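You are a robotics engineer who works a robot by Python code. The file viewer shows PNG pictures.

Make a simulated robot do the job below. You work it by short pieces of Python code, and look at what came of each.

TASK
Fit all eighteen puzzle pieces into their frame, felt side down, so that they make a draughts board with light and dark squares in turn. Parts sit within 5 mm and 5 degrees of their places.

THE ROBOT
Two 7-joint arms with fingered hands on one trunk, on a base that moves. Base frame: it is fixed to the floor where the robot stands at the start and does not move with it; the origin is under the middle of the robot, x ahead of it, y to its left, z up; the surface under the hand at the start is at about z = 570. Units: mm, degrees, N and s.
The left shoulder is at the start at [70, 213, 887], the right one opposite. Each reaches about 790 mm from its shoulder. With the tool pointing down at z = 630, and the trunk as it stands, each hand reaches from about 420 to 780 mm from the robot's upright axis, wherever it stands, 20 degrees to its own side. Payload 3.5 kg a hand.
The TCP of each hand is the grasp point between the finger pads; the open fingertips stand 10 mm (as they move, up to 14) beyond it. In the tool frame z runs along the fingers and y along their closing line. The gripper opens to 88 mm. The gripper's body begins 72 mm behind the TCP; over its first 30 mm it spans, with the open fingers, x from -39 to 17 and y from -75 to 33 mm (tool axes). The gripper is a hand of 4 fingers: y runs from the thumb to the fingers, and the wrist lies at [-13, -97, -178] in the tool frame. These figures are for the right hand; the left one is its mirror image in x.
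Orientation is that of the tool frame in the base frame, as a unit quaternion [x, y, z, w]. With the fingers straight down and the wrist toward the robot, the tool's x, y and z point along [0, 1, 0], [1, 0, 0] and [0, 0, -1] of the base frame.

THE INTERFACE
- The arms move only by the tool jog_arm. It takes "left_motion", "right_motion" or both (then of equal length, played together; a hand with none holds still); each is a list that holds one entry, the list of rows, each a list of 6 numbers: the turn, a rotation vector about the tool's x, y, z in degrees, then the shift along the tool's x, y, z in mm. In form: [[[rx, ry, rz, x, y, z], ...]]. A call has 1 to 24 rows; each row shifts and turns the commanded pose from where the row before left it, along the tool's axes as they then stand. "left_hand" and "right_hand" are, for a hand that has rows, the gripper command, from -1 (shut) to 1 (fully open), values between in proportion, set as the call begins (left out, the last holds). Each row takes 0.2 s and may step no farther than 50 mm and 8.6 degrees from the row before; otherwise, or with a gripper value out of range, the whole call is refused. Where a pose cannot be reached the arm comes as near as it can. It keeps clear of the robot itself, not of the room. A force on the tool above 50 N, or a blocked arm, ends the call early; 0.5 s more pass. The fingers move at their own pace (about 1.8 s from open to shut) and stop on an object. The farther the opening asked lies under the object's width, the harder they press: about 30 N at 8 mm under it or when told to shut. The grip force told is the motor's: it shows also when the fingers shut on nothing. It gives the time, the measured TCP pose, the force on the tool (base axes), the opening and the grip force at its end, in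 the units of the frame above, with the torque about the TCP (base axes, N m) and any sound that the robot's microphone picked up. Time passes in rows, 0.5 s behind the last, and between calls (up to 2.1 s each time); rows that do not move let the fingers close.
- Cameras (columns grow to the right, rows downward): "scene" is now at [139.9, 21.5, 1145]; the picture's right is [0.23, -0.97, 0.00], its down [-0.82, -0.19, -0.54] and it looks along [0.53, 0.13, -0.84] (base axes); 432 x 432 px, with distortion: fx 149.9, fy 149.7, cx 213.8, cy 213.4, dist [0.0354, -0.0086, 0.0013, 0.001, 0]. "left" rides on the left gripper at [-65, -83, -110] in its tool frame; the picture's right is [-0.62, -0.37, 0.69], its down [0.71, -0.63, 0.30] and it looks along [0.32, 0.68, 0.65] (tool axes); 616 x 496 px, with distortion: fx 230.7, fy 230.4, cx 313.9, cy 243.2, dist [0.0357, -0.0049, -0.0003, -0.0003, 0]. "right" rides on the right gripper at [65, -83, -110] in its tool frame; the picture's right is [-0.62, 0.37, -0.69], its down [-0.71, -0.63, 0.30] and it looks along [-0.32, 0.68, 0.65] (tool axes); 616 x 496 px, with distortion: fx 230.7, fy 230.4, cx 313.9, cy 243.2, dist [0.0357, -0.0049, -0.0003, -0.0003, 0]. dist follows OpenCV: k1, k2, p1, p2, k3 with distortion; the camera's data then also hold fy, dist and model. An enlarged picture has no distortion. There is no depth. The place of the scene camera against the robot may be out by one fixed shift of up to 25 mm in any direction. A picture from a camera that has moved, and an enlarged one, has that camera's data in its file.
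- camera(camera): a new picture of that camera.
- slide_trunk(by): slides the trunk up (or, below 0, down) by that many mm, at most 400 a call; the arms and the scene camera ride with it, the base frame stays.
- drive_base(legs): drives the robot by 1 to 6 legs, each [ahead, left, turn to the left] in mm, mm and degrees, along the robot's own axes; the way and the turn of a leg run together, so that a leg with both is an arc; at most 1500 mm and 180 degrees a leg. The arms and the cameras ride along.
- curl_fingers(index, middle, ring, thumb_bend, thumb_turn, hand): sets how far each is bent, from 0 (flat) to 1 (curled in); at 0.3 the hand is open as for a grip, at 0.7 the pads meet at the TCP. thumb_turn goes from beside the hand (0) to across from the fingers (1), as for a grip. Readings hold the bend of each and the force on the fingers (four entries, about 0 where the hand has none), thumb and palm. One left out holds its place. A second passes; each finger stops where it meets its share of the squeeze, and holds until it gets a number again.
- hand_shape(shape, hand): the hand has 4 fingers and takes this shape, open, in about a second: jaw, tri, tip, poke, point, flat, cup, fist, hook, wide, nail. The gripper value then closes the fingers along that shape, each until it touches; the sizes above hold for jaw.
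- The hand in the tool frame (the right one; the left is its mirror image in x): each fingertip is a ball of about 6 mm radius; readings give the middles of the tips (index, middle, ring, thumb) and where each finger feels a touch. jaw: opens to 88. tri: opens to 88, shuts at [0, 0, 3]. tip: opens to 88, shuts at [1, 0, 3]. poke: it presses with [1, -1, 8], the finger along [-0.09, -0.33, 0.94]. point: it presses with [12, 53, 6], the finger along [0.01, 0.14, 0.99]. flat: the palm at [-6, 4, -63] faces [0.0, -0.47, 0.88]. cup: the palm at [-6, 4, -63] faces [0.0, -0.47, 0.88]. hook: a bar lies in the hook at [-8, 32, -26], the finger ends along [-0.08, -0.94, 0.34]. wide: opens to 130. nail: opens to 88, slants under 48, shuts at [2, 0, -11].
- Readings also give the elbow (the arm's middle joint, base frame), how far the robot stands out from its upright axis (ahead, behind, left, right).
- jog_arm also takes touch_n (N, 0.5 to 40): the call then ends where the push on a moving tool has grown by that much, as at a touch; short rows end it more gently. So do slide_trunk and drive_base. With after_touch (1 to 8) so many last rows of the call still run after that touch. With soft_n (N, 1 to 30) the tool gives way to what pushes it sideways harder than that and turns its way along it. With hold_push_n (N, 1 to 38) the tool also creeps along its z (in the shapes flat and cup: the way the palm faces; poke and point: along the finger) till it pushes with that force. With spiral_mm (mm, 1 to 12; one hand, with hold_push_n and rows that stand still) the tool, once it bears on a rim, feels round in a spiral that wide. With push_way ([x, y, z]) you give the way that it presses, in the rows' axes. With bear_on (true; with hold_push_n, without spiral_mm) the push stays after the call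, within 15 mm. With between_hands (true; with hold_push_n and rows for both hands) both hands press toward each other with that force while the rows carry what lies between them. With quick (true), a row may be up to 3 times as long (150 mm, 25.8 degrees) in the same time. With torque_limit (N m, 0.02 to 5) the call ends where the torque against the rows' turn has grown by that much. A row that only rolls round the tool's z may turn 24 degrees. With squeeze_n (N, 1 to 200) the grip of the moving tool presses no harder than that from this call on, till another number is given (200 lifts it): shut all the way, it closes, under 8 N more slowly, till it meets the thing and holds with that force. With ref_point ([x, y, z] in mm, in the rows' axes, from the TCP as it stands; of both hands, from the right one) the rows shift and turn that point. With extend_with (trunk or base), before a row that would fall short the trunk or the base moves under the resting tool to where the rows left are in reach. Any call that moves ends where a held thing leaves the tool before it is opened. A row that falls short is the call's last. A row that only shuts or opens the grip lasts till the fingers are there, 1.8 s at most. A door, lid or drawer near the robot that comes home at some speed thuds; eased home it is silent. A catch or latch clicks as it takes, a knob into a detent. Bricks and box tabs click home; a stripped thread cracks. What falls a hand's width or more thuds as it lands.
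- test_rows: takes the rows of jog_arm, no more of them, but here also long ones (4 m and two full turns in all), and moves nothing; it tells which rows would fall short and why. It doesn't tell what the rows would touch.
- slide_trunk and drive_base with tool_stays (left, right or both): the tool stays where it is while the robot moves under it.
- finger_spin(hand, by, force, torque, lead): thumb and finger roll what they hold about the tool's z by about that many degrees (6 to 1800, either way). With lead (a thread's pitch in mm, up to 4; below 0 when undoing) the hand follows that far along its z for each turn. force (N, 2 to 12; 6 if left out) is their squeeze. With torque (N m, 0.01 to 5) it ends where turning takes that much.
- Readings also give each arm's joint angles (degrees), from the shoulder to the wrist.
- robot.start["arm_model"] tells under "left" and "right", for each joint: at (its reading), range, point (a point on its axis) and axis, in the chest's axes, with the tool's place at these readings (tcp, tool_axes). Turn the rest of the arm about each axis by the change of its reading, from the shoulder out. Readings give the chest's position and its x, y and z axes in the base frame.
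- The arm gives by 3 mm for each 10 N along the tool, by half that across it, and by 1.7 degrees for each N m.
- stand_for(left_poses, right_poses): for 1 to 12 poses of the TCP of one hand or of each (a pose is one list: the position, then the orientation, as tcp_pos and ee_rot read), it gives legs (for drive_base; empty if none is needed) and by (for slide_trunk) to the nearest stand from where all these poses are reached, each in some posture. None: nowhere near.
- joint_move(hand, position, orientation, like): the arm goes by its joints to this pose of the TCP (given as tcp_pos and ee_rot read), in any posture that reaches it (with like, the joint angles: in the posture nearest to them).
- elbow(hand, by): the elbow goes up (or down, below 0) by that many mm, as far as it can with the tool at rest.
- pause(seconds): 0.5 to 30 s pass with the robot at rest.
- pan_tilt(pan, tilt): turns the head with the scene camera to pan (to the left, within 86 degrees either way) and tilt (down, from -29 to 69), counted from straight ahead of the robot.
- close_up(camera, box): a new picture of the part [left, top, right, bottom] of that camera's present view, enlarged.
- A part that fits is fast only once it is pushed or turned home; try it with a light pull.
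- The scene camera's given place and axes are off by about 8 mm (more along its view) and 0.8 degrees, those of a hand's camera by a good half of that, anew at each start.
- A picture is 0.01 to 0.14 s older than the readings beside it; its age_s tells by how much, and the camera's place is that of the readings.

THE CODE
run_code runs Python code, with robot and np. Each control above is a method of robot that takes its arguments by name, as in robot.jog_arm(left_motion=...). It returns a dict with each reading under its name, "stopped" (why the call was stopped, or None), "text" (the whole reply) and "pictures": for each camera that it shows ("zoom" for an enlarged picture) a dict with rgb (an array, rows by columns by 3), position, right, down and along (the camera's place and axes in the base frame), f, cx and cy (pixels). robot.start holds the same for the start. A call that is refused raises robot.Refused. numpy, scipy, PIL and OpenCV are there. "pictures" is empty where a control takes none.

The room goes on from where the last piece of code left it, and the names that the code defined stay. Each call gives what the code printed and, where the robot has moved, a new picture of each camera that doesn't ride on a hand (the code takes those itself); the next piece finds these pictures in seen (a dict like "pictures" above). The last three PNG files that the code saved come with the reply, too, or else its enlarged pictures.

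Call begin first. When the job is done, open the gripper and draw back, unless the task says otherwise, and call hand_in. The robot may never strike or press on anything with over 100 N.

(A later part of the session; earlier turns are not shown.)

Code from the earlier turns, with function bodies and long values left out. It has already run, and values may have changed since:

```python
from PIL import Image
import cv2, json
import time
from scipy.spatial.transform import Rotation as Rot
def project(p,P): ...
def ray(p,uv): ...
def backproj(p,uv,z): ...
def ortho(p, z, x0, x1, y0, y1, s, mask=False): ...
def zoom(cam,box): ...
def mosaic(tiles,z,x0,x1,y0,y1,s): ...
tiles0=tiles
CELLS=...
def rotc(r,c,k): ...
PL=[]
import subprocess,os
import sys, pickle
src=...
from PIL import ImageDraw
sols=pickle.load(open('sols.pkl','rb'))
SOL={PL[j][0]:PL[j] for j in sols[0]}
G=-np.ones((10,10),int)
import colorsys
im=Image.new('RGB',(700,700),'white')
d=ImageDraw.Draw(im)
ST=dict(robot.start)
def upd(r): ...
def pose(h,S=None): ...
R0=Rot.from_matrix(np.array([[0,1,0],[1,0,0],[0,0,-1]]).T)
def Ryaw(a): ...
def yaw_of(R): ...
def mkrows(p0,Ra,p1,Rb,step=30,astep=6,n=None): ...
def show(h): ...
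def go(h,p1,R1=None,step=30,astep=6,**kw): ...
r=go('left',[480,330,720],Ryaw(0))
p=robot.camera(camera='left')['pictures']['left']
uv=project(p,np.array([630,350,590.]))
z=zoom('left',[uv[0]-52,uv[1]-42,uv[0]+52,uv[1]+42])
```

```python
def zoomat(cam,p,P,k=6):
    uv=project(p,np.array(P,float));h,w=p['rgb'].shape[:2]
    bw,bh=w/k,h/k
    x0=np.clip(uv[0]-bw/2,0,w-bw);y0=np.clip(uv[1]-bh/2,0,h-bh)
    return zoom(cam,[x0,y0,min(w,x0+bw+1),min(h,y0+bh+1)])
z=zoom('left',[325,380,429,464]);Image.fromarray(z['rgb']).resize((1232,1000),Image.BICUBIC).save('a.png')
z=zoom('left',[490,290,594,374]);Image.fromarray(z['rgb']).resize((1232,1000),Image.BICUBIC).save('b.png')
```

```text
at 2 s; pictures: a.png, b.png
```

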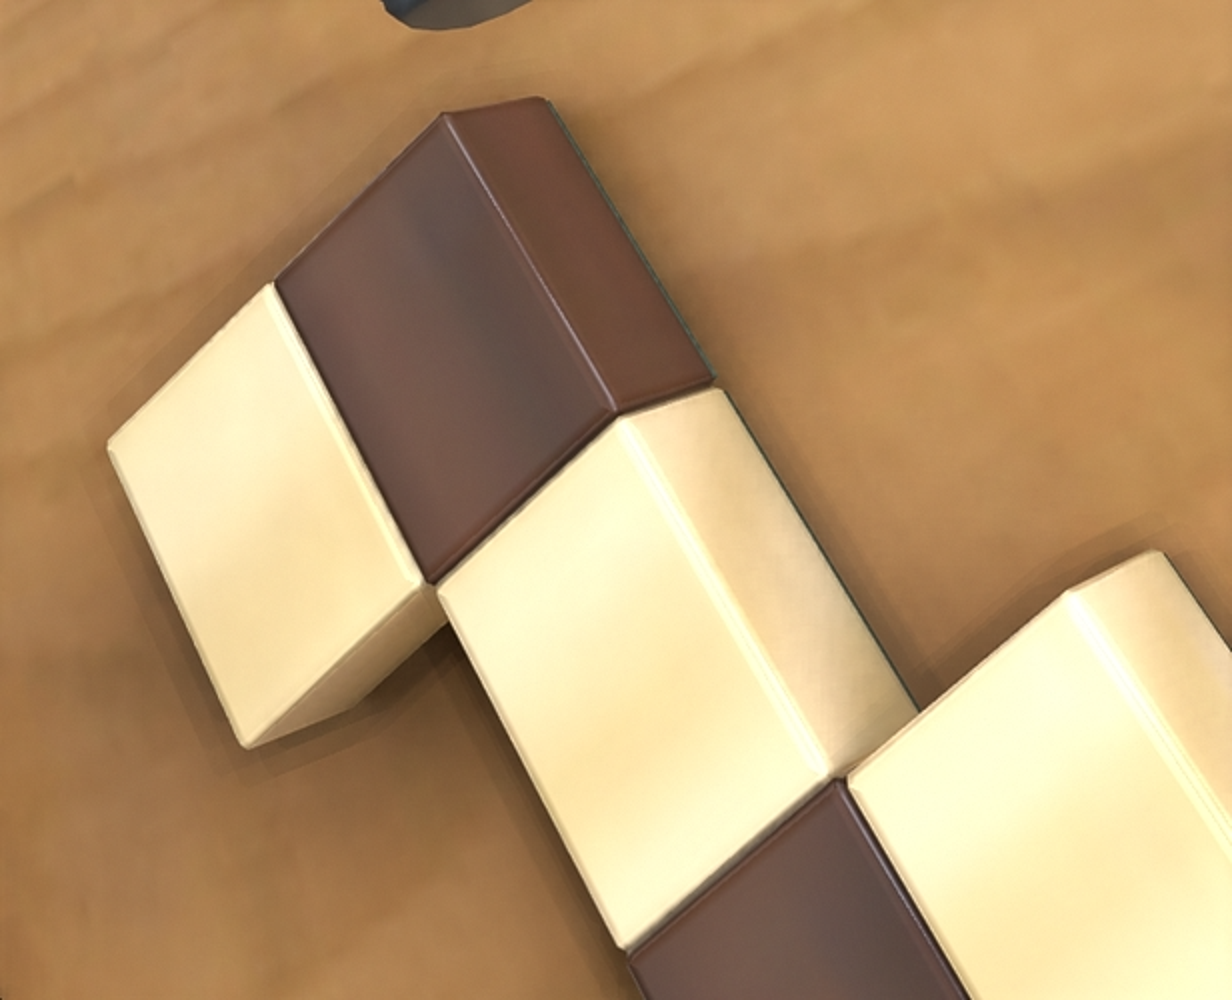

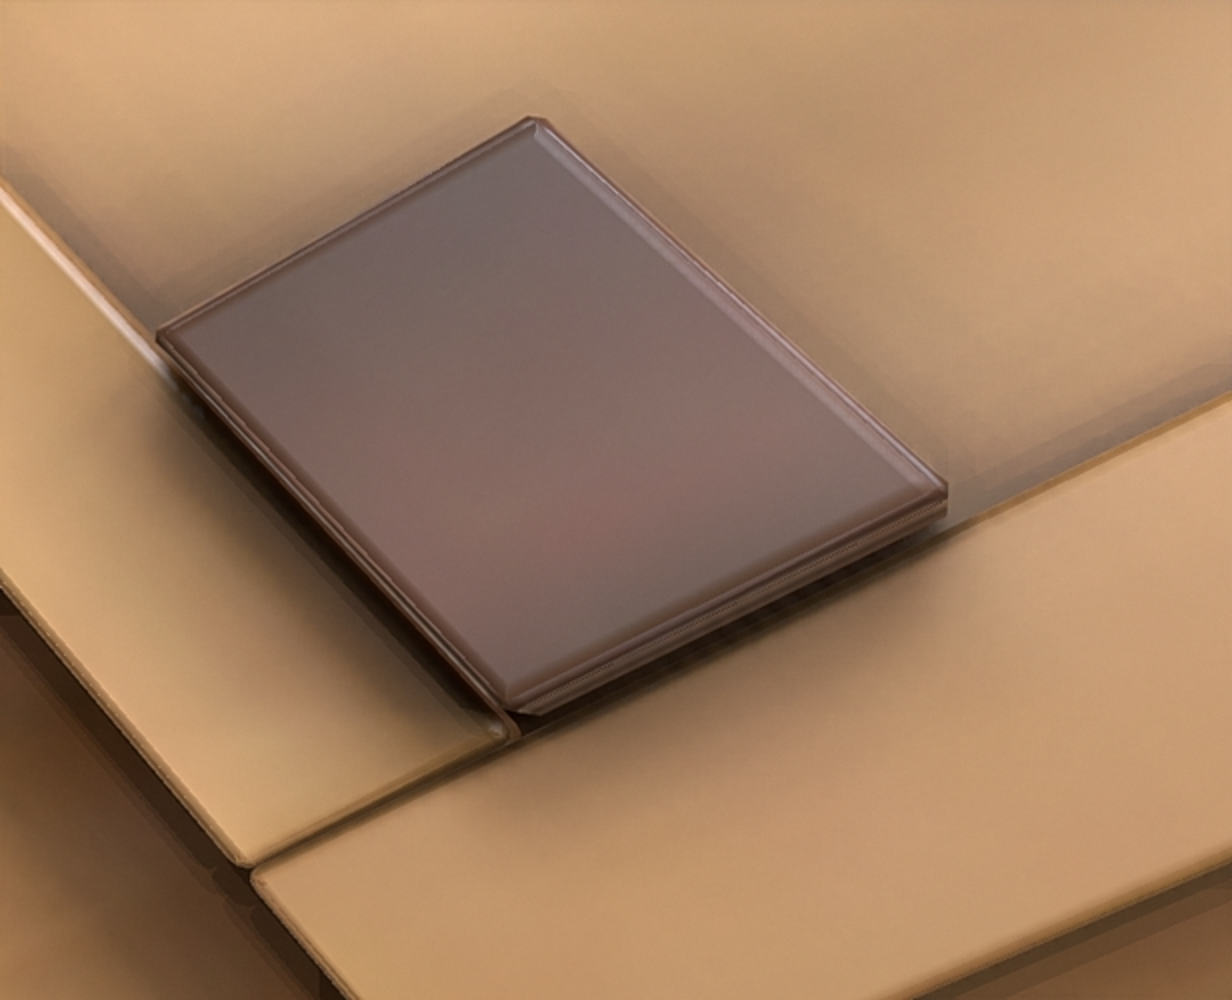

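```python
from scipy.optimize import least_squares
from scipy.ndimage import map_coordinates, gaussian_filter1d, gaussian_filter
# ---- model ----  shape params: s,H,g,rb,beta,delta,hb
SP=np.array([27.0,26.0,0.5,0.7,0.0,0.3,0.8])
CELLS['c']=[(0,0,True)]
DIRS=[(-1,0),(0,-1),(1,0),(0,1)]
def build_edges(cells):
    occ={(r,c):d for r,c,d in cells};E=[]
    ez=np.array([0,0,1.])
    for (r,c),d in occ.items():
        C=np.array([-r,-c,0.])
        for dr,dc in DIRS:
            n=np.array([-dr,-dc,0.]);t=np.cross(ez,n)
            tr,tc=-int(round(t[0])),-int(round(t[1]))
            if (r+dr,c+dc) in occ:
                if not d: E.append(dict(ty='in',C=C,n=n,t=t,d=d))
            else:
                E.append(dict(ty='top',C=C,n=n,t=t,d=d))
                E.append(dict(ty='bot',C=C,n=n,t=t,d=d))
                if (r+tr,c+tc) not in occ: E.append(dict(ty='ver',C=C,n=n,t=t,d=d))
                elif (r+tr+dr,c+tc+dc) not in occ: E.append(dict(ty='sin',C=C,n=n,t=t,d=d))
    return E
EDG={k:build_edges(v) for k,v in CELLS.items()}
TY={'in':0,'top':1,'bot':2,'ver':3,'sin':4}
def samples(k,camloc,ns=3):
    # returns A (N,3,7), tangent(N,3), outward dir (N,3), type, dark
    A=[];T=[];O=[];Y=[];D=[];ez=np.array([0,0,1.])
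    us=(np.arange(ns)+.5)/ns*0.84-0.42
    for e in EDG[k]:
        C,n,t,ty=e['C'],e['n'],e['t'],e['ty']
        a=np.zeros((3,7))
        if ty=='in':
            a[:,0]=C+n/2;a[:,1]=ez;a[:,4]=-n;a[:,5]=-ez;tt=t;o=n;col=0
        elif ty in('top','bot'):
            a[:,0]=C+n/2;a[:,2]=-n;tt=t;col=0
            if ty=='top':a[:,1]=ez
            v=camloc-a@SP;v/=np.linalg.norm(v)
            facing=v@n
            if ty=='top':
                if facing>-0.03: continue
                m=np.cross(v,t);m/=np.linalg.norm(m)
                if m@(n+ez)<0:m=-m
                a[:,3]=-n-ez+m;o=m
            else:
                if facing<0.12: continue
                a[:,6]=ez;o=-ez
        elif ty=='ver':
            a[:,0]=C+n/2+t/2;a[:,2]=-n-t;a[:,1]=ez*.5;tt=ez;col=1
            v=camloc-a@SP;v/=np.linalg.norm(v)
            if (v@n)*(v@t)>=0 or max(v@n,v@t)<0.12: continue
            m=np.cross(v,ez);m/=np.linalg.norm(m)
            if m@(n+t)<0:m=-m
            a[:,3]=-n-t+m;o=m
        else:
            a[:,0]=C+n/2+t/2;a[:,2]=-n;a[:,5]=-n;a[:,1]=ez*.5;tt=ez;col=1
            a[:,4]=t*(1 if e['d'] else -1);o=t*(-1 if e['d'] else 1)
            v=camloc-a@SP;v/=np.linalg.norm(v)
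            if v@n<0.15: continue
        for u in us:
            b=a.copy();b[:,col]+=u*tt
            A.append(b);T.append(tt);O.append(o);Y.append(TY[ty]);D.append(e['d'] and ty!='sin')
    return np.array(A),np.array(T),np.array(O),np.array(Y),np.array(D)
def occluded(P,cam,objs):
    occ=np.zeros(len(P),bool);s,H,g=SP[:3]
    for k,(pp,RR) in objs.items():
        Rm=RR.as_matrix();Pl=(P-pp)@Rm;cl=(cam-pp)@Rm
        dv=cl-Pl;dv=np.where(abs(dv)<1e-9,1e-9,dv)
        if k=='frame':
            lo,hi=FRAMEBOX()
        else:
            cs=np.array([[-r*s,-c*s,0] for r,c,_ in CELLS[k]]);h=s/2-g-1.0
            lo=cs+[-h,-h,1.5];hi=cs+[h,h,H-1.2]
        t1=(lo[None]-Pl[:,None])/dv[:,None];t2=(hi[None]-Pl[:,None])/dv[:,None]
        tn=np.minimum(t1,t2).max(2);tf=np.maximum(t1,t2).min(2)
        occ|=((tn<tf)&(tf>0)&(tn<1)).any(1)
    return occ
CAL={'left':np.zeros(7),'right':np.zeros(7),'scene':np.zeros(7)}
def corr(p,cal=None):
    cal=CAL[p['cam']] if cal is None else cal
    M=np.stack([p['right'],p['down'],p['along']],1)
    if '_M' not in p:
        u,_,vt=np.linalg.svd(M);p['_M']=u@vt
    M=p['_M']
    M2=M@Rot.from_rotvec(np.radians(cal[3:6])).as_matrix()
    q=dict(p);q['position']=p['position']+M@cal[:3];q['right'],q['down'],q['along']=M2.T
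    q['f']=p['f']*(1+cal[6]/100)
    if 'fy' in p:q['fy']=p['fy']*(1+cal[6]/100)
    return q
def prep(p):
    if '_im' not in p:
        p['_im']=cv2.GaussianBlur(p['rgb'].astype(np.float32),(0,0),0.7)
    return p['_im']
def bil(im,uv):
    sh=uv.shape[:-1];u=uv.reshape(sh[0],-1,2).astype(np.float32)
    return cv2.remap(im,u[...,0],u[...,1],cv2.INTER_LINEAR,borderMode=cv2.BORDER_REPLICATE).reshape(*sh,3)
def measure(p,k,objs,rng=3.0,ns=3,q=None,types=(0,1,2,3,4),extra_occ=None):
    q=q or corr(p);pp,RR=objs[k];Rm=RR.as_matrix()
    A,T,O,Y,D=samples(k,(q['position']-pp)@Rm,ns)
    P=(A@SP)@Rm.T+pp;Tw=T@Rm.T;Ow=O@Rm.T
    uv=project(q,P);h,w=p['rgb'].shape[:2]
    dep=(P-q['position'])@q['along']
    ok=(dep>30)&(uv[:,0]>4)&(uv[:,0]<w-5)&(uv[:,1]>4)&(uv[:,1]<h-5)&np.isin(Y,types)
    if ok.sum()==0:return None
    near={j:o for j,o in objs.items() if j=='frame' or np.linalg.norm(o[0]-pp)<260}
    hl=SP[0]*0.42/ns*0.9
    for sg in(-1,1): ok&=~occluded(P+sg*hl*Tw+0.6*Ow*(Y[:,None]%4!=0)*(Y[:,None]!=2),q['position'],near)
    if extra_occ is not None: ok&=~extra_occ(P,q['position'])
    if ok.sum()==0:return None
    A,Y,D,P,Tw,Ow,uv=A[ok],Y[ok],D[ok],P[ok],Tw[ok],Ow[ok],uv[ok]
    tv=project(q,P+Tw*hl)-uv;tn=tv/np.linalg.norm(tv,axis=1,keepdims=True)
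    nv=np.stack([-tn[:,1],tn[:,0]],1);ov=project(q,P+Ow)-uv
    nv*=np.sign((nv*ov).sum(1))[:,None]
    vd=P-q['position'];vd/=np.linalg.norm(vd,axis=1,keepdims=True)
    m=np.cross(vd,Tw);m/=np.linalg.norm(m,axis=1,keepdims=True)
    sc=abs(((project(q,P+m)-uv)*nv).sum(1))   # px per mm
    Rp=np.maximum(rng*sc,2.0);K=int(np.ceil(Rp.max()*2))+8
    ds=np.arange(-K,K+1)*0.5;ts=np.linspace(-1,1,7)
    pts=uv[:,None,None]+ds[None,:,None,None]*nv[:,None,None]+ts[None,None,:,None]*tv[:,None,None]
    pr=bil(prep(p),pts).mean(2)
    lum=pr@np.array([.35,.5,.15])
    gr=gaussian_filter1d(lum,1.5,axis=1,order=1)*2
    sign=np.where(D,1.,-1.)[:,None]
    sco=gr*sign
    both=(Y==1)|(Y==3)
    sco=np.where(abs(ds)[None]<=Rp[:,None],sco,-1)
    i=(sco*np.exp(-0.25*(ds[None]/Rp[:,None])**2)).argmax(1);ii=np.arange(len(i))
    g2=gr*sign;i=np.clip(i,1,len(ds)-2)
    a,b,c=g2[ii,i-1],g2[ii,i],g2[ii,i+1]
    off=ds[i]+0.5*np.clip((a-c)/(2*(a-2*b+c)-1e-9),-1,1)
    good=(b>=a)&(b>=c)&(b>3.0)
    i0=np.clip(i-6,0,len(ds)-1);i1=np.clip(i+6,0,len(ds)-1)
    cin,cout=pr[ii,i0],pr[ii,i1]
    if p['cam']!='scene':
        for cc in(cin,cout): good&=~(cc[:,2]>cc[:,0]+6)
    f=uv+off[:,None]*nv
    good&=(f[:,0]>3)&(f[:,0]<w-4)&(f[:,1]>3)&(f[:,1]<h-4)
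    if good.sum()==0:return None
    return dict(p=p,k=k,A=A[good],Y=Y[good],D=D[good],f=f[good],n=nv[good],sc=sc[good],str=b[good],off=(off/sc)[good],cin=cin[good],cout=cout[good])
def resid(m,q,ob,sp=None):
    sp=SP if sp is None else sp
    P=ob[1].apply(m['A']@sp)+ob[0]
    return ((project(q,P)-m['f'])*m['n']).sum(1)/m['sc']
def draw(p,objs,ms=(),up=1,q=None):
    q=q or corr(p);im=cv2.resize(p['rgb'],None,fx=up,fy=up,interpolation=cv2.INTER_CUBIC)
    def pt(u):return tuple(int(round(x)) for x in ((u+.5)*up-.5)*16)
    s,H,g=SP[:3]
    for k,(pp,RR) in objs.items():
        if k=='frame':continue
        for e in EDG[k]:
            if e['ty'] in('top','in'):
                c=(e['C']+e['n']/2)*s-(e['n']*g if e['ty']=='top' else 0)+[0,0,H]
                P=RR.apply([c-e['t']*(s/2-2),c+e['t']*(s/2-2)])+pp
                if ((P-q['position'])@q['along']).min()<30:continue
                u=project(q,P)
                if abs(u).max()<3000:cv2.line(im,pt(u[0]),pt(u[1]),(0,255,0),1,cv2.LINE_AA,4)
    for m in ms:
        if m is not None and m['p'] is p:
            for u in m['f']:cv2.circle(im,pt(u),28,(255,0,0),-1,cv2.LINE_AA,4)
    return im
def Rz(a):return Rot.from_euler('z',a,degrees=True)
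# rough cell centres from the top views (z=590)
RAW={0:[(404,166),(300,228),(354,225),(408,222),(358,279),(360,333)],1:[(640,208),(688,230),(617,257),(666,279),(714,302),(596,305)],
2:[(924,128),(897,175),(871,223),(918,250),(965,276)],6:[(206,544),(258,544),(260,598),(261,652),(263,706),(316,706)],
7:[(428,516),(432,569),(436,623),(490,620),(494,673),(548,670)],8:[(689,464),(693,518),(746,515),(696,573),(699,627)],
9:[(262,858),(250,911),(303,922),(186,951),(238,963),(174,1003)],10:[(457,899),(510,895),(516,948),(522,1001),(576,997)],'c':[(852,917)]}
RAW2={3:[(180,166),(105,179),(148,210),(191,241),(118,254)],4:[(351,165),(404,157),(458,150),(512,142),(358,218)],5:[(700,177),(809,178),(699,231),(753,232),(808,233),(862,234)],
11:[(483,388),(537,395),(590,402),(474,441),(528,448),(466,495)],12:[(760,359),(756,413),(698,464),(751,469),(804,474)],
13:[(905,376),(905,430),(959,429),(906,485),(906,539)],14:[(493,609),(547,614),(488,662),(541,668),(595,675),(589,729)],
15:[(792,665),(827,707),(787,743),(820,785),(779,820),(812,862)],16:[(467,918),(458,972),(447,1025),(498,1036),(436,1079)],
17:[(763,1024),(644,1042),(695,1057),(748,1073),(626,1092)]}
OBJ={}
for RW,y1 in((RAW,700),(RAW2,170)):
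    for k,v in RW.items():
        W=np.array([[900-b/2,y1-a/2] for a,b in v]);L=np.array([[-r,-c] for r,c,_ in CELLS[k]])*27.
        a=(L-L.mean(0))@[1,1j];b=(W-W.mean(0))@[1,1j]
        th=np.degrees(np.angle((b*a.conj()).sum())) if k!='c' else -4.
        t=W.mean(0)-Rz(th).apply([*L.mean(0),0])[:2]
        OBJ[k]=(np.array([*t,590-26.]),Rz(th))
        print(k,t.round(1),round(th,1),abs(a*np.exp(1j*np.radians(th))-b).max().round(2))
def snap(cam):
    p=robot.camera(camera=cam)['pictures'][cam];p['cam']=cam;return p
def zoompts(cam,p,P,margin=6,kmax=6):
    uv=project(corr(p),np.array(P,float));h,w=p['rgb'].shape[:2]
    lo=np.maximum(uv.min(0)-margin,0);hi=np.minimum(uv.max(0)+margin,[w,h])
    if (hi-lo).min()<8:return None
    k=min(kmax,w/(hi-lo)[0],h/(hi-lo)[1]);c=(lo+hi)/2;b=np.array([w,h])/k
    lo=np.clip(c-b/2,0,np.array([w,h])-b)
    z=zoom(cam,[round(lo[0]),round(lo[1]),min(w,round(lo[0]+b[0])),min(h,round(lo[1]+b[1]))]);z['cam']=cam
    return z
def corners(k,ob):
    s,H=SP[:2]
    return ob[1].apply([[-r*s+a*s/2,-c*s+b*s/2,z] for r,c,_ in CELLS[k] for a in(-1,1) for b in(-1,1) for z in(0,H)])+ob[0]
p=snap('left')
Image.fromarray(draw(p,OBJ,up=2)).save('a.png')
```

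```text
0 [812.8 551.7] 3.6 0.75
1 [796.2 380.2] -24.7 0.84
2 [835.7 238.1] -29.4 0.39
6 [627.5 597.4] 1.0 0.62
7 [642.2 485.9] 4.1 0.3
8 [667.7 355.4] 3.6 0.36
9 [477.1 595.2] -12.8 0.38
10 [450.1 471.5] 5.8 0.51
c [441.5 274. ] -4.0 0.0
3 [832.7 102.1] -35.5 0.71
4 [817.7  -5.5] 7.9 0.34
5 [ 811.5 -180.2] -1.0 0.48
11 [706.3 -71.3] -8.3 0.63
12 [ 722.1 -183.3] -5.0 0.76
13 [ 711.8 -282.3] 0.6 0.39
14 [595.7 -76.8] -6.5 0.43
15 [ 566.6 -226.4] -50.3 0.99
16 [440.4 -63.7] -11.2 0.71
17 [ 405.2 -160.2] -17.9 0.94
at 2 s; pictures: a.png
```

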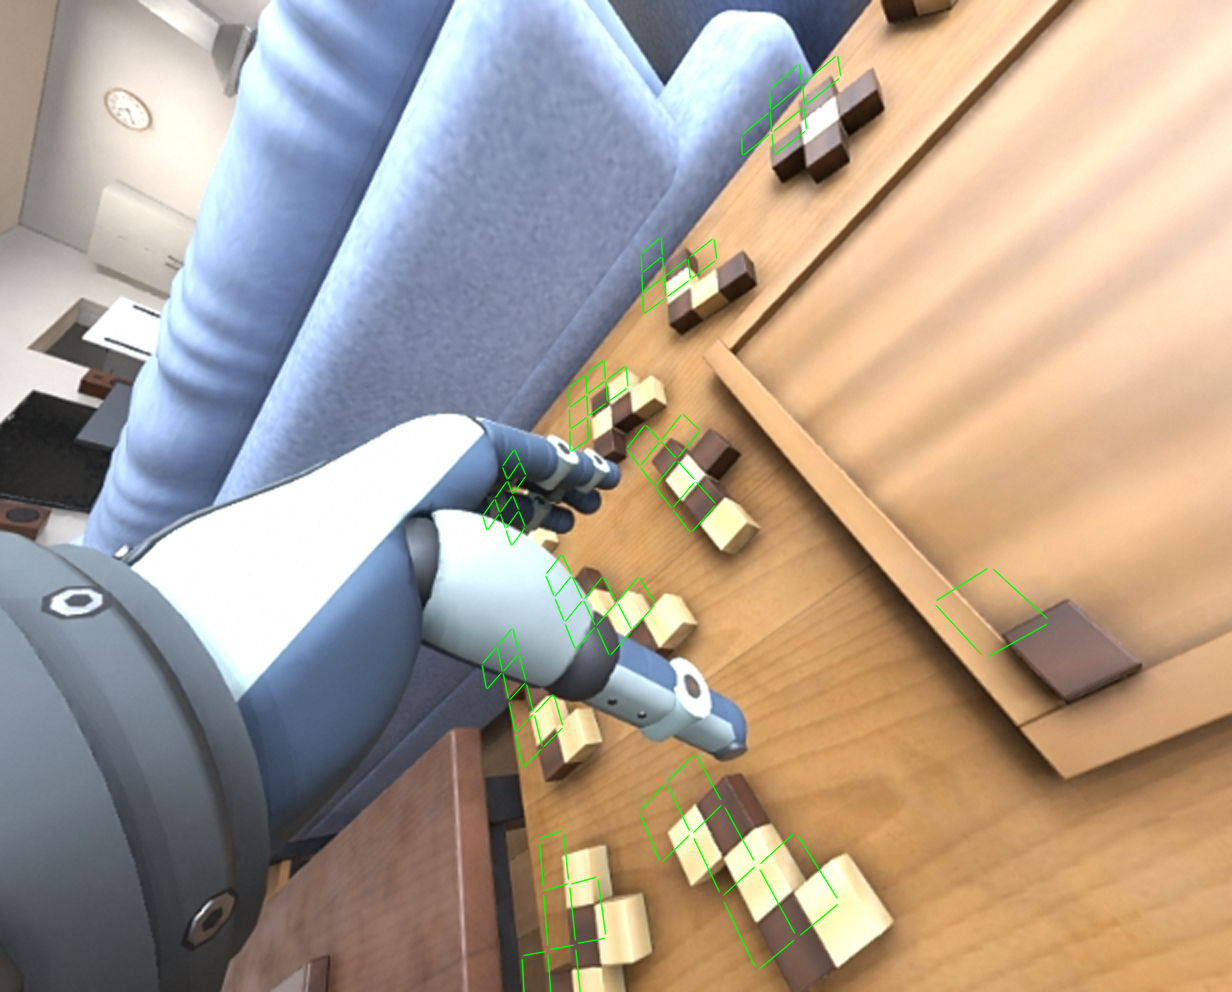

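```python
p0=dict(position=np.array([331.1,316.6,985.]),right=np.array([-0.3691,-0.6211,-0.6914]),down=np.array([-0.6302,0.714,-0.3051]),along=np.array([0.6831,0.3231,-0.6549]),f=230.7,fy=230.4,cx=313.9,cy=243.2,dist=p['dist'])
def tri(ps,uvs):
    A=np.zeros((3,3));b=np.zeros(3)
    for p_,uv in zip(ps,uvs):
        d=ray(p_,np.array(uv,float));d/=np.linalg.norm(d);M=np.eye(3)-np.outer(d,d);A+=M;b+=M@p_['position']
    return np.linalg.solve(A,b)
for nm,k,cell,u0,u1 in [('10a',10,(0,0),(406,342),(697,843)),('10b',10,(2,2),(461,349),(852,897)),('8',8,(3,0),(411,239),(724,521)),('3',3,(1,1),(441,96),(820,115))]:
    P=tri([p0,p],[u0,np.array(u1)/2])
    print(nm,P.round(1),(OBJ[k][1].apply([-cell[0]*27,-cell[1]*27,26])+OBJ[k][0]).round(1), backproj(p,np.array(u1)/2,595).round(1))
```

```text
10a [434.5 462.3 580.4] [450.1 471.5 590. ] [432.5 450.9 595. ]
10b [388.7 404.4 565.4] [401.9 412.3 590. ] [389.8 389.1 595. ]
8 [555.3 337.3 596.3] [586.8 350.4 590. ] [556.7 337.5 595. ]
3 [730.7 107.8 603.9] [795.   95.8 590. ] [743.8 101.2 595. ]
at 2 s; pictures: none, as the robot has not moved
```

```python
def coarse(p,k,objs,rad=30,da=6,step=1.5,astep=2.,dd=1.6):
    q=corr(p);pp,RR=objs[k];Rm=RR.as_matrix()
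    A,T,O,Y,D=samples(k,(q['position']-pp)@Rm,2)
    sel=(Y!=2);A,T,O,Y,D=A[sel],T[sel],O[sel],Y[sel],D[sel]
    L=A@SP;ok=~occluded(L@Rm.T+pp+0.6*(O@Rm.T)*(Y[:,None]%4!=0),q['position'],{k:objs[k]})
    L,O,Y,D=L[ok],O[ok],Y[ok],D[ok]
    lum=prep(p)@np.array([.35,.5,.15],np.float32)
    cen=L.mean(0)*[1,1,0];g=np.arange(-rad,rad+.01,step)
    GX,GY=np.meshgrid(g,g,indexing='ij');Gd=np.stack([GX.ravel(),GY.ravel(),0*GX.ravel()],1)
    best=(-1e9,)
    for a in np.arange(-da,da+.01,astep):
        R2=Rz(a)*RR;p2=pp+RR.apply(cen)-R2.apply(cen)
        v=[]
        for sg in(-1,1):
            P=R2.apply(L+sg*dd*O)+p2
            uv=project(q,P[None]+Gd[:,None]).astype(np.float32)
            v.append(cv2.remap(lum,uv[...,0],uv[...,1],cv2.INTER_LINEAR,borderMode=cv2.BORDER_REPLICATE))
        sc=(np.clip((v[1]-v[0])*np.where(D,1,-1),-40,np.where(Y%4==0,120,50))).mean(1)
        i=sc.argmax()
        if sc[i]>best[0]:best=(sc[i],p2+Gd[i],R2)
    return (best[1],best[2]),best[0]
def fit1(ps,k,objs,rngs=(3,1.5,1.0),dof='xya',ns=3,extra_occ=None,prior=None,verbose=False):
    objs=dict(objs)
    for rng in rngs:
        ms=[m for m in (measure(p,k,objs,rng,ns,extra_occ=extra_occ) for p in ps) if m is not None]
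        if not ms:return objs[k],[],None
        qs=[corr(m['p']) for m in ms];pp,RR=objs[k]
        cen=np.mean([[-r*SP[0],-c*SP[0],SP[1]] for r,c,_ in CELLS[k]],0)
        ix=['xyzuva'.index(c) for c in dof]
        def mk(x):
            v=np.zeros(6);v[ix]=x
            R2=Rot.from_rotvec(np.radians(v[3:]))*RR
            return pp+v[:3]+RR.apply(cen)-R2.apply(cen),R2
        def fun(x):
            ob=mk(x)
            return np.concatenate([resid(m,q,ob)*WT[m['Y']] for m,q in zip(ms,qs)]+[0.01*x])
        r=least_squares(fun,np.zeros(len(ix)),loss='cauchy',f_scale=max(0.15,rng/6))
        objs[k]=mk(r.x)
    e=r.fun[:-len(ix)]
    return objs[k],ms,dict(n=len(e),mad=float(np.median(abs(e))*1.48),inl=int((abs(e)<0.4).sum()))
WT=np.array([1,1,0.5,1,0.8])
def yawz(R):
    m=R.as_matrix();return np.degrees(np.arctan2(m[1,0],m[0,0]))
for k in OBJ: OBJ[k]=(OBJ[k][0]+[-22,-14,5],OBJ[k][1])
OB0=dict(OBJ)
VIEWS=[]
def view(h,ks,objs,rad=20,kmax=6):
    p=snap(h);out=[]
    for k in ks:
        uv=project(corr(p),corners(k,objs[k]))
        if (uv.min(0)<-10).any() or (uv.max(0)>[626,506]).any():continue
        ob,sc=coarse(p,k,objs,rad=rad) if rad else (objs[k],99)
        z=zoompts(h,p,corners(k,ob))
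        if z is None:continue
        o2=dict(objs);o2[k]=ob
        ob,ms,inf=fit1([z],k,o2)
        print(k,round(float(sc)),ob[0].round(1),round(yawz(ob[1]),1),inf)
        out.append(dict(p=z,k=k,ob=ob,ms=ms,inf=inf,sc=sc,tool=pose(h) if h!='scene' else None,t=ST['clock']))
    return p,out
def sheet(vs,name='a.png',cols=3):
    ims=[cv2.resize(draw(v['p'],{v['k']:v['ob']},v['ms']),(500,400)) for v in vs]
    while len(ims)%cols:ims.append(ims[0]*0)
    Image.fromarray(np.concatenate([np.concatenate(ims[i:i+cols],1) for i in range(0,len(ims),cols)],0)).save(name)
t0=time.time()
p,vs=view('left',[10,8,1,2,3,'c'],OBJ,rad=30);print(time.time()-t0);sheet(vs)
```

```text
8 44 [631.1 344.2 569. ] 4.6 {'n': 17, 'mad': 0.28489082123287707, 'inl': 13}
1 37 [746.3 364.  569. ] -23.6 {'n': 17, 'mad': 0.16340266205037843, 'inl': 17}
2 32 [782.  234.6 569. ] -27.0 {'n': 18, 'mad': 0.1553173775064761, 'inl': 13}
3 30 [777.1 111.1 569. ] -34.5 {'n': 18, 'mad': 0.10325978130693415, 'inl': 16}
c 34 [418. 267. 569.] -3.9 {'n': 9, 'mad': 0.06200969788739232, 'inl': 8}
4.2362282276153564
at 2 s; pictures: a.png
```

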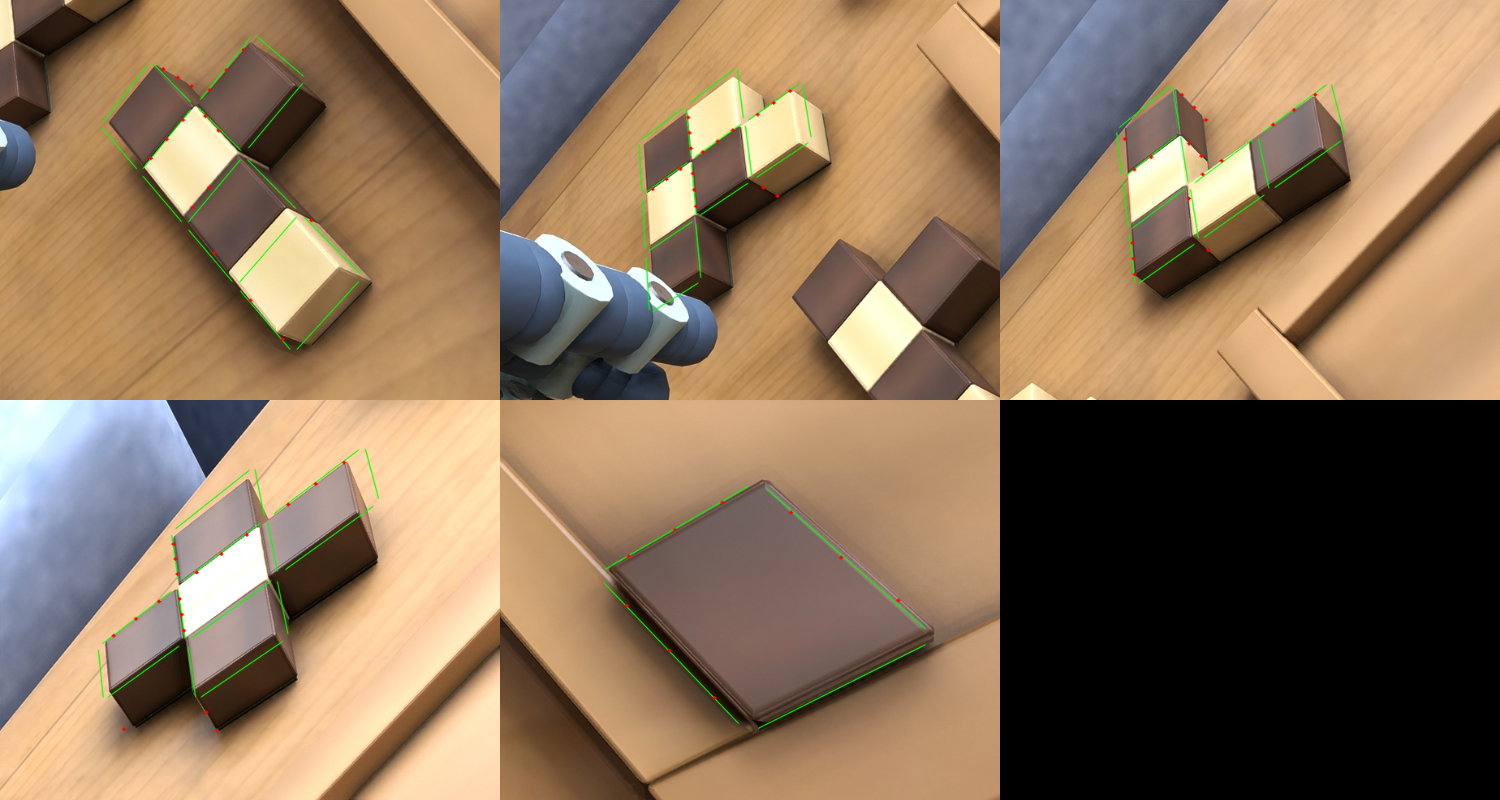

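```python
def bundle(obs,objs,cams=(),spix=(0,1),zt=True,rngs=(3,2,1.2),ns=3,shot=None,verbose=True,calix=range(6),zfree=('c',)):
    # obs: list of (picture,k). shot: (sigma mm, sigma deg) per-stand noise of the camera pose
    global SP
    objs=dict(objs);ks=list(dict.fromkeys(k for _,k in obs));calix=list(calix);spix=list(spix)
    shots=list(dict.fromkeys(p.get('shot') for p,_ in obs)) if shot else []
    SHOT={s_:np.zeros(6) for s_ in shots}
    def cq(p,cal,sh):
        q=corr(p,cal)
        if sh is not None:
            Rm=Rot.from_rotvec(np.radians(sh[3:])).as_matrix()
            q['position']=q['position']+sh[:3]
            for a in('right','down','along'):q[a]=Rm@q[a]
        return q
    for rng in rngs:
        ms=[measure(p,k,objs,rng,ns,q=cq(p,CAL[p['cam']],SHOT.get(p.get('shot')))) for p,k in obs];ms=[m for m in ms if m is not None]
        n=0;I={}
        for nm,l in [(('o',k),4 if k in zfree else 3) for k in ks]+[(('c',c),len(calix)) for c in cams]+[('sp',len(spix)),('zt',int(zt))]+[(('s',s_),6) for s_ in shots]:
            I[nm]=np.arange(n,n+l);n+=l
        def unpack(x):
            sp=SP.copy();sp[spix]+=x[I['sp']];dz=x[I['zt']].sum()-(sp[1]-SP[1])*zt
            cal={c:v.copy() for c,v in CAL.items()}
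            for c in cams:cal[c][calix]+=x[I[('c',c)]]
            return sp,dz,cal
        def ob_(x,k,dz):
            v=x[I[('o',k)]]
            return objs[k][0]+[v[0],v[1],dz+v[3:].sum()],Rz(v[2])*objs[k][1]
        def one(x,m):
            sp,dz,cal=unpack(x);s_=m['p'].get('shot')
            sh=SHOT[s_]+x[I[('s',s_)]] if shot else None
            return resid(m,cq(m['p'],cal[m['p']['cam']],sh),ob_(x,m['k'],dz),sp)*WT[m['Y']]
        x=np.zeros(n);sig=0.25
        for it in range(6):
            Hs=np.zeros((n,n));g=np.zeros(n);es=[]
            fs=max(0.2,rng/5)
            for m in ms:
                e=one(x,m);es.append(e)
                ix=np.concatenate([I[('o',m['k'])],I.get(('c',m['p']['cam']),[]),I['sp'],I['zt'],I.get(('s',m['p'].get('shot')),[])]).astype(int)
                J=np.zeros((len(e),len(ix)))
                for j,i in enumerate(ix):
                    x2=x.copy();x2[i]+=1e-3;J[:,j]=(one(x2,m)-e)/1e-3
                w=1/(1+(e/fs)**2)/sig**2
                Hs[np.ix_(ix,ix)]+=J.T@(J*w[:,None]);g[ix]+=J.T@(w*e)
            pw=np.full(n,1e-4);pv=x.copy()
            for c in cams:
                s7=np.array([20,20,20,.8,.8,.8,.5]) if c=='scene' else np.array([4,4,4,.5,.5,.5,.5])
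                pw[I[('c',c)]]=1/s7[calix]**2;pv[I[('c',c)]]+=CAL[c][calix]
            for s_ in shots:
                pw[I[('s',s_)]]=1/np.array([shot[0]]*3+[shot[1]]*3)**2;pv[I[('s',s_)]]+=SHOT[s_]
            Hs+=np.diag(pw);g+=pw*pv
            dx=-np.linalg.solve(Hs,g);x+=dx
            if abs(dx).max()<0.01:break
        sp,dz,cal=unpack(x)
        new={k:ob_(x,k,dz) for k in ks}
        for k in objs:
            if k not in ks: objs[k]=(objs[k][0]+[0,0,dz],objs[k][1])
        objs.update(new);SP=sp;CAL.update(cal)
        for s_ in shots:SHOT[s_]=SHOT[s_]+x[I[('s',s_)]]
        e=np.concatenate(es);sd=np.sqrt(np.diag(np.linalg.inv(Hs)))
        if verbose:print('rng',rng,'n',len(e),'mad %.3f'%(np.median(abs(e))*1.48),'SP',SP.round(2),'z %.2f'%objs[ks[0]][0][2],{c:CAL[c].round(2) for c in cams})
    if verbose:print('sd sp',sd[I['sp']].round(3),'zt',sd[I['zt']].round(2),{c:sd[I[('c',c)]].round(2) for c in cams})
    for m,e in zip(ms,es):m['e']=e
    return objs,ms,SHOT
for t in tiles0:t['cam']='scene'
SP[:]=[27,25,.5,.7,0,.3,.8]
OS={k:(OB0[k][0]-[-22,-14,5]+[0,0,1],OB0[k][1]) for k in OB0}
obsS=[]
for k in range(18):
    best=None
    for t in tiles0:
        uv=project(t,corners(k,OS[k]));m=min(uv.min(),431-uv.max())
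        if best is None or m>best[0]:best=(m,t)
    obsS.append((best[1],k))
OS,ms,_=bundle(obsS,OS,cams=['scene'],calix=[3,4],spix=(0,1),zt=False)
OS,ms,_=bundle(obsS,OS,cams=['scene'],calix=[3,4],spix=(0,1,2,4,6),zt=False,rngs=(1.5,1.2))
sheet([dict(p=p_,k=k,ob=OS[k],ms=ms) for p_,k in obsS[::3]])
```

```text
rng 3 n 767 mad 0.212 SP [26.94 20.03  0.5   0.7   0.    0.3   0.8 ] z 565.00 {'scene': array([ 0.  ,  0.  ,  0.  , -0.79, -0.5 ,  0.  ,  0.  ])}
rng 2 n 913 mad 0.180 SP [27.07 18.45  0.5   0.7   0.    0.3   0.8 ] z 565.00 {'scene': array([ 0.  ,  0.  ,  0.  , -0.74, -0.57,  0.  ,  0.  ])}
rng 1.2 n 952 mad 0.164 SP [27.08 18.51  0.5   0.7   0.    0.3   0.8 ] z 565.00 {'scene': array([ 0.  ,  0.  ,  0.  , -0.73, -0.59,  0.  ,  0.  ])}
sd sp [0.031 0.082] zt [] {'scene': array([0.05, 0.04])}
rng 1.5 n 966 mad 0.120 SP [27.02 19.56  0.51  0.7   0.29  0.3   2.04] z 565.00 {'scene': array([ 0.  ,  0.  ,  0.  , -0.75, -0.6 ,  0.  ,  0.  ])}
rng 1.2 n 973 mad 0.110 SP [27.03 19.13  0.51  0.7   0.3   0.3   1.47] z 565.00 {'scene': array([ 0.  ,  0.  ,  0.  , -0.76, -0.62,  0.  ,  0.  ])}
sd sp [ 0.959 19.918  0.033  0.023 20.542] zt [] {'scene': array([0.05, 0.04])}
at 2 s; pictures: a.png
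```

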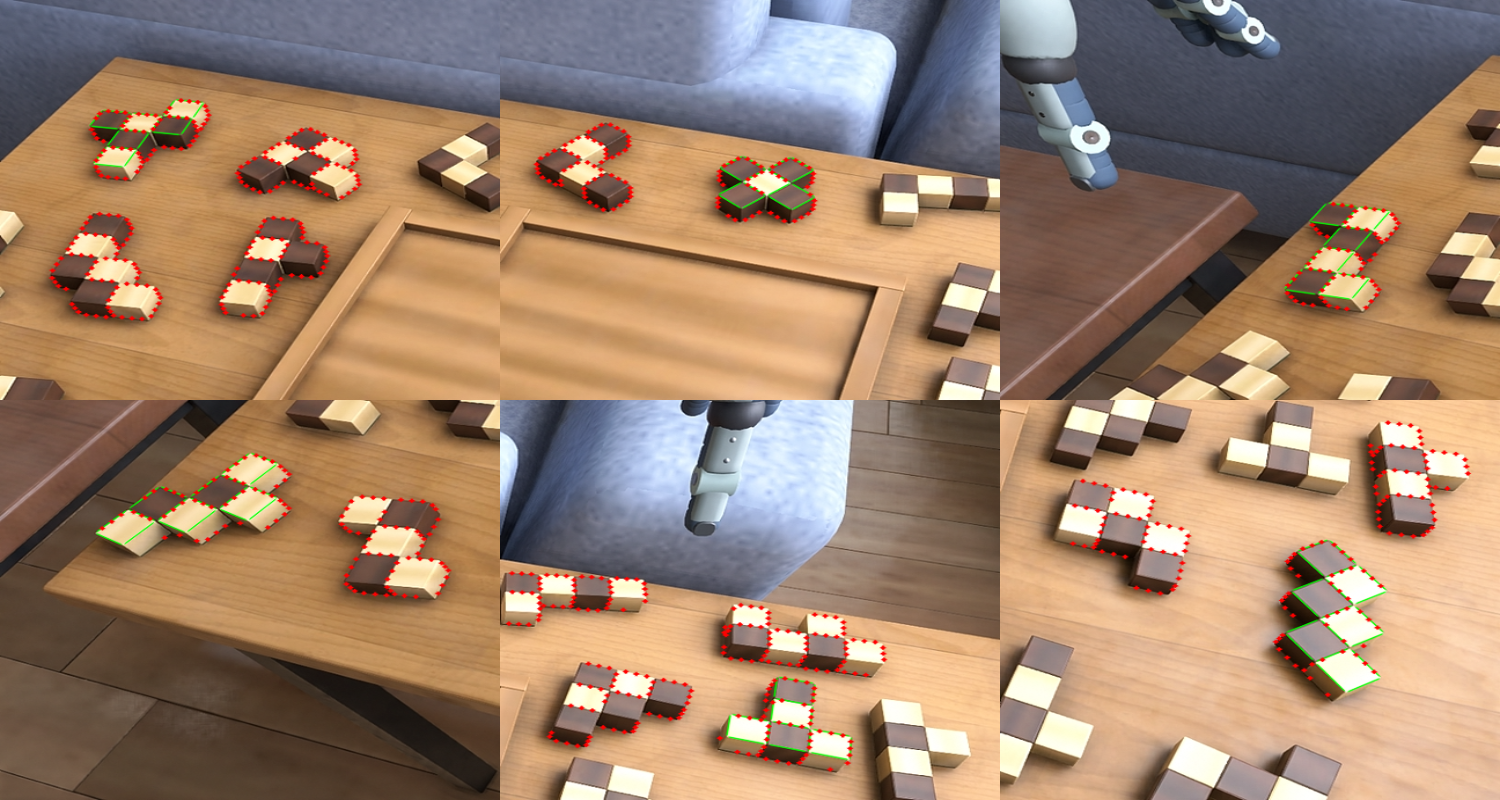

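```python
SP[:]=[26,17.6,.5,.7,.2,.3,0.5]
C0=tiles0[0]['position'];ksc=26/27.03
OBJ={k:(np.array([*(C0+(v[0]-C0)*ksc)[:2],570.]),v[1]) for k,v in OS.items()}
OBJ['c']=(np.array([418,267,575.]),Rz(-4))
p,vs=view('left',[10,8,1,2,3,'c'],OBJ,rad=30);sheet(vs)
for v in vs: print(v['k'],(v['ob'][0]-OBJ[v['k']][0]).round(1))
```

```text
8 57 [638.1 345.5 570. ] 3.5 {'n': 45, 'mad': 0.2635187602725875, 'inl': 37}
1 51 [755.9 366.7 570. ] -23.5 {'n': 48, 'mad': 0.29959856103821164, 'inl': 34}
2 47 [793.2 232.5 570. ] -29.5 {'n': 56, 'mad': 0.20055757803924273, 'inl': 41}
3 42 [788.  105.9 570. ] -34.7 {'n': 38, 'mad': 0.10138814818682088, 'inl': 33}
c 28 [418.9 267.5 575. ] -4.2 {'n': 9, 'mad': 0.04236811467391133, 'inl': 6}
8 [ 0.1 -3.2  0. ]
1 [-2.7 -5.4  0. ]
2 [-4.2 -3.   0. ]
3 [-5.8 -0.2  0. ]
c [0.9 0.5 0. ]
at 2 s; pictures: a.png
```

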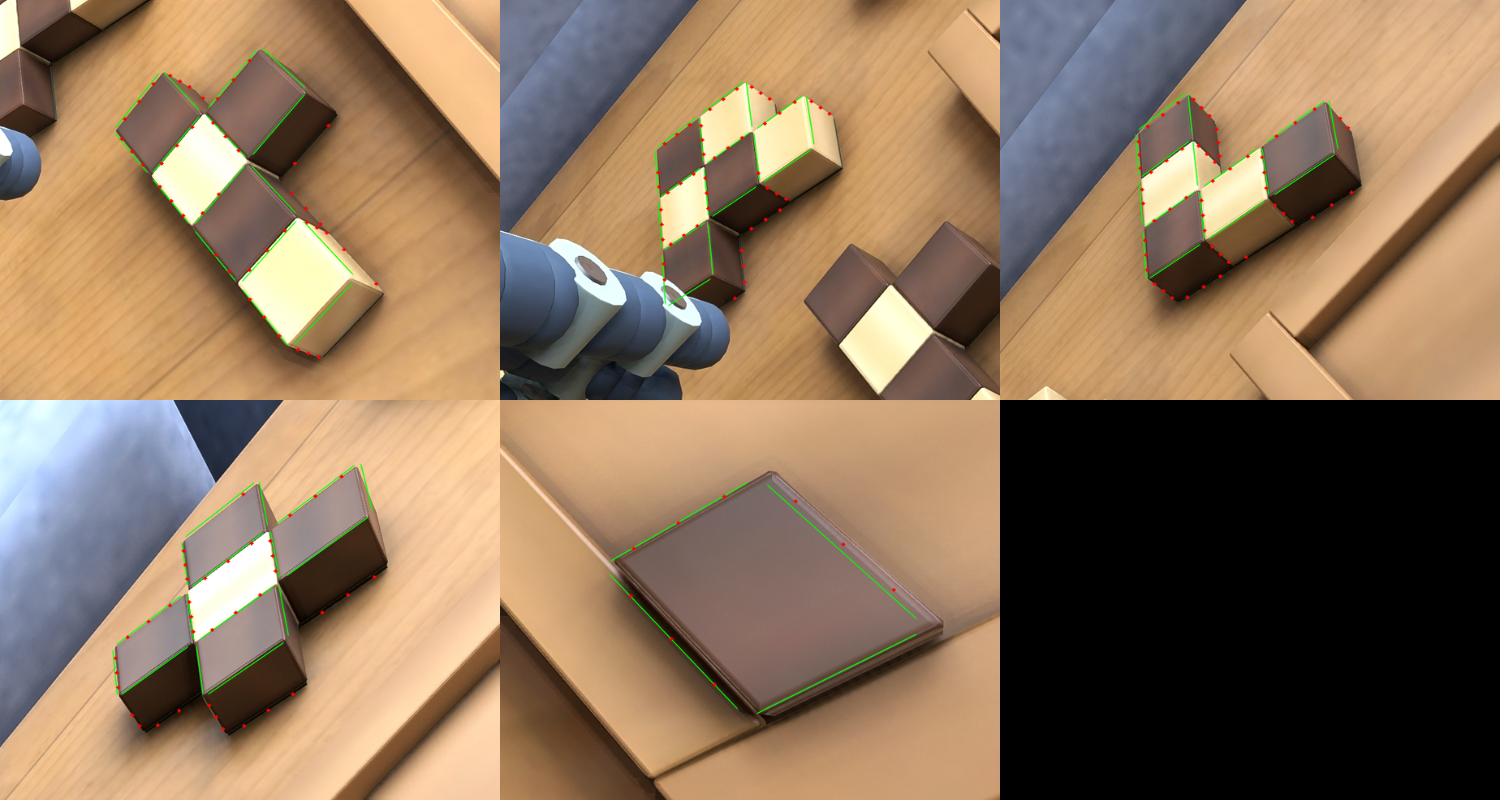

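```python
def tag(vs):
    for v in vs:v['p']['shot']=(v['p']['cam'],v['t'])
    return vs
VL=tag(vs)
def handmask_ok(v): return v['inf'] is not None and v['sc']>30 and v['inf']['n']>=20
for P,a in [([560,400,690],0),([600,480,680],15),([560,480,700],-40),([620,330,680],-60),([600,200,700],-90),([640,250,680],-20),([540,330,800],-50)]:
    r=go('left',P,Ryaw(a));show('left')
    r=upd(robot.pause(seconds=0.5))
    p,vs=view('left',[0,1,2,3,4,6,7,8,9,10,11,14,16],OBJ,rad=9)
    VL+=tag(vs)
print(len(VL))
```

```text
left [559.7 399.  691.5] yaw -0.00 z-axis [-0.0014 -0.0014 -1.    ] F [0.4, 0.3, -0.4] gap 87.9 q [130.5, 6.9, -40.3, 93.4, -39.8, -0.8, -9.0]
0 21 [777.6 529.9 570. ] 3.1 {'n': 23, 'mad': 0.1609508732946837, 'inl': 19}
1 64 [757.7 366.3 570. ] -23.4 {'n': 54, 'mad': 0.471951192092406, 'inl': 37}
2 52 [795.  231.6 570. ] -29.6 {'n': 51, 'mad': 0.13087994080176726, 'inl': 33}
6 48 [605.3 578.1 570. ] 0.4 {'n': 53, 'mad': 0.2670156655641116, 'inl': 42}
7 54 [617.4 470.6 570. ] 3.6 {'n': 54, 'mad': 0.21152096964920272, 'inl': 43}
8 47 [639.9 344.8 570. ] 3.1 {'n': 50, 'mad': 0.2379077121526931, 'inl': 33}
left [599.2 481.6 678.1] yaw 14.86 z-axis [-2.8e-03 -4.0e-04 -1.0e+00] F [-0.6, 0.7, 0.1] gap 87.9 q [122.4, 15.6, -38.2, 73.4, -30.7, -8.3, 5.4]
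0 57 [777.7 531.5 570. ] 2.5 {'n': 60, 'mad': 0.4758703981671067, 'inl': 43}
1 65 [759.6 368.6 570. ] -23.6 {'n': 50, 'mad': 0.30892536141520577, 'inl': 35}
6 30 [605.9 580.1 570. ] 0.6 {'n': 33, 'mad': 0.15556427583550117, 'inl': 27}
7 57 [618.  472.4 570. ] 3.8 {'n': 45, 'mad': 0.17965153634946646, 'inl': 39}
left [559.4 480.2 701.5] yaw -40.20 z-axis [ 0.0019  0.0053 -1.    ] F [-0.1, -0.2, -0.8] gap 87.9 q [112.3, 41.0, -24.2, 35.8, -69.1, -40.1, -24.8]
0 19 [780.7 526.  570. ] -1.1 {'n': 15, 'mad': 0.20255090932878875, 'inl': 14}
1 44 [759.3 369.1 570. ] -24.4 {'n': 44, 'mad': 0.25991370323539853, 'inl': 32}
2 43 [795.6 235.7 570. ] -29.5 {'n': 41, 'mad': 0.12783348183095697, 'inl': 29}
3 33 [790.5 110.5 570. ] -35.3 {'n': 41, 'mad': 0.3018267457993391, 'inl': 33}
4 25 [773.8   9.7 570. ] 8.1 {'n': 40, 'mad': 0.26738538499383513, 'inl': 30}
6 45 [607.2 578.5 570. ] 0.1 {'n': 44, 'mad': 0.3551518849796941, 'inl': 33}
7 67 [619.4 471.7 570. ] 3.4 {'n': 42, 'mad': 0.3326135470762847, 'inl': 33}
8 35 [641.5 347.6 570. ] 3.4 {'n': 41, 'mad': 0.2129308590664172, 'inl': 26}
left [621.7 328.4 679.8] yaw -59.98 z-axis [-9.0e-04 -4.4e-03 -1.0e+00] F [0.2, 0.6, 0.5] gap 87.9 q [101.3, 29.2, -1.1, 28.6, -62.6, -52.4, -31.9]
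1 25 [762.2 365.1 570. ] -23.3 {'n': 26, 'mad': 0.06857181427036117, 'inl': 21}
2 28 [791.1 234.5 570. ] -30.2 {'n': 14, 'mad': 0.1322324802251879, 'inl': 12}
3 35 [792.6 105.7 570. ] -35.5 {'n': 45, 'mad': 0.22248297375897452, 'inl': 32}
4 25 [775.8   4.9 570. ] 7.9 {'n': 40, 'mad': 0.23004851455242165, 'inl': 29}
8 59 [643.4 344.1 570. ] 2.0 {'n': 31, 'mad': 0.29900133304931154, 'inl': 21}
11 18 [673.1 -55.4 570. ] -8.2 {'n': 37, 'mad': 0.2149750781902936, 'inl': 29}
left [596.  198.1 701.8] yaw -89.89 z-axis [ 0.002  0.006 -1.   ] F [0.3, 0.2, 0.0] gap 87.9 q [103.3, 18.2, 8.0, 32.7, -68.4, -64.7, -40.7]
2 59 [800.5 227.6 570. ] -29.8 {'n': 57, 'mad': 0.24137589890959119, 'inl': 50}
3 15 [787.9 106.6 570. ] -40.4 {'n': 2, 'mad': 7.814929400518362e-05, 'inl': 2}
4 10 [767.7  -0.9 570. ] 8.9 {'n': 10, 'mad': 0.17764612013740347, 'inl': 9}
11 19 [674.7 -60.5 570. ] -8.3 {'n': 45, 'mad': 0.3992986293308785, 'inl': 26}
14 27 [572.2 -64.7 570. ] -6.5 {'n': 43, 'mad': 0.3349951144922392, 'inl': 31}
16 38 [427.7 -52.6 570. ] -11.6 {'n': 47, 'mad': 0.122665915235136, 'inl': 33}
left [642.5 250.9 676.8] yaw -19.95 z-axis [ 0.0041 -0.0093 -0.9999] F [0.1, 0.7, -0.1] gap 87.9 q [124.1, 3.5, -19.0, 76.9, -31.9, -10.3, -12.7]
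0 59 [780.8 529.6 570. ] 2.0 {'n': 53, 'mad': 0.17285561043741807, 'inl': 45}
1 21 [761.4 365.4 570. ] -25.0 {'n': 20, 'mad': 0.12660272147020876, 'inl': 18}
2 51 [798.7 231.8 570. ] -29.4 {'n': 54, 'mad': 0.21963994672889522, 'inl': 44}
3 52 [793.5 104.3 570. ] -34.8 {'n': 46, 'mad': 0.23083128471275582, 'inl': 39}
4 39 [777.9   2.2 570. ] 7.6 {'n': 50, 'mad': 0.2418815969231169, 'inl': 40}
left [538.3 329.3 802.6] yaw -50.27 z-axis [-7.0e-04  1.9e-03 -1.0e+00] F [0.2, 0.1, -0.5] gap 87.9 q [142.3, 17.4, -31.5, 78.8, -59.8, -37.2, -37.4]
0 55 [780.6 530.3 570. ] 2.3 {'n': 65, 'mad': 0.2114266227220642, 'inl': 60}
1 23 [760.5 367.  570. ] -23.4 {'n': 28, 'mad': 0.17989368999717695, 'inl': 28}
2 42 [797.1 231.2 570. ] -29.8 {'n': 48, 'mad': 0.16482588011670618, 'inl': 43}
3 36 [791.5 104.4 570. ] -35.4 {'n': 41, 'mad': 0.11462083253934971, 'inl': 32}
4 27 [774.7   3.2 570. ] 7.3 {'n': 42, 'mad': 0.24972162943253218, 'inl': 33}
7 55 [618.9 470.7 570. ] 3.6 {'n': 60, 'mad': 0.1874329459889988, 'inl': 59}
8 50 [641.3 345.  570. ] 3.1 {'n': 34, 'mad': 0.18224715254217747, 'inl': 34}
11 26 [671.3 -57.8 570. ] -8.2 {'n': 48, 'mad': 0.24668033909969342, 'inl': 31}
14 30 [568.6 -62.9 570. ] -6.2 {'n': 59, 'mad': 0.4266168832930852, 'inl': 43}
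49
at 20 s; pictures: scene, 114_zoom.png, 115_zoom.png, 116_zoom.png
```

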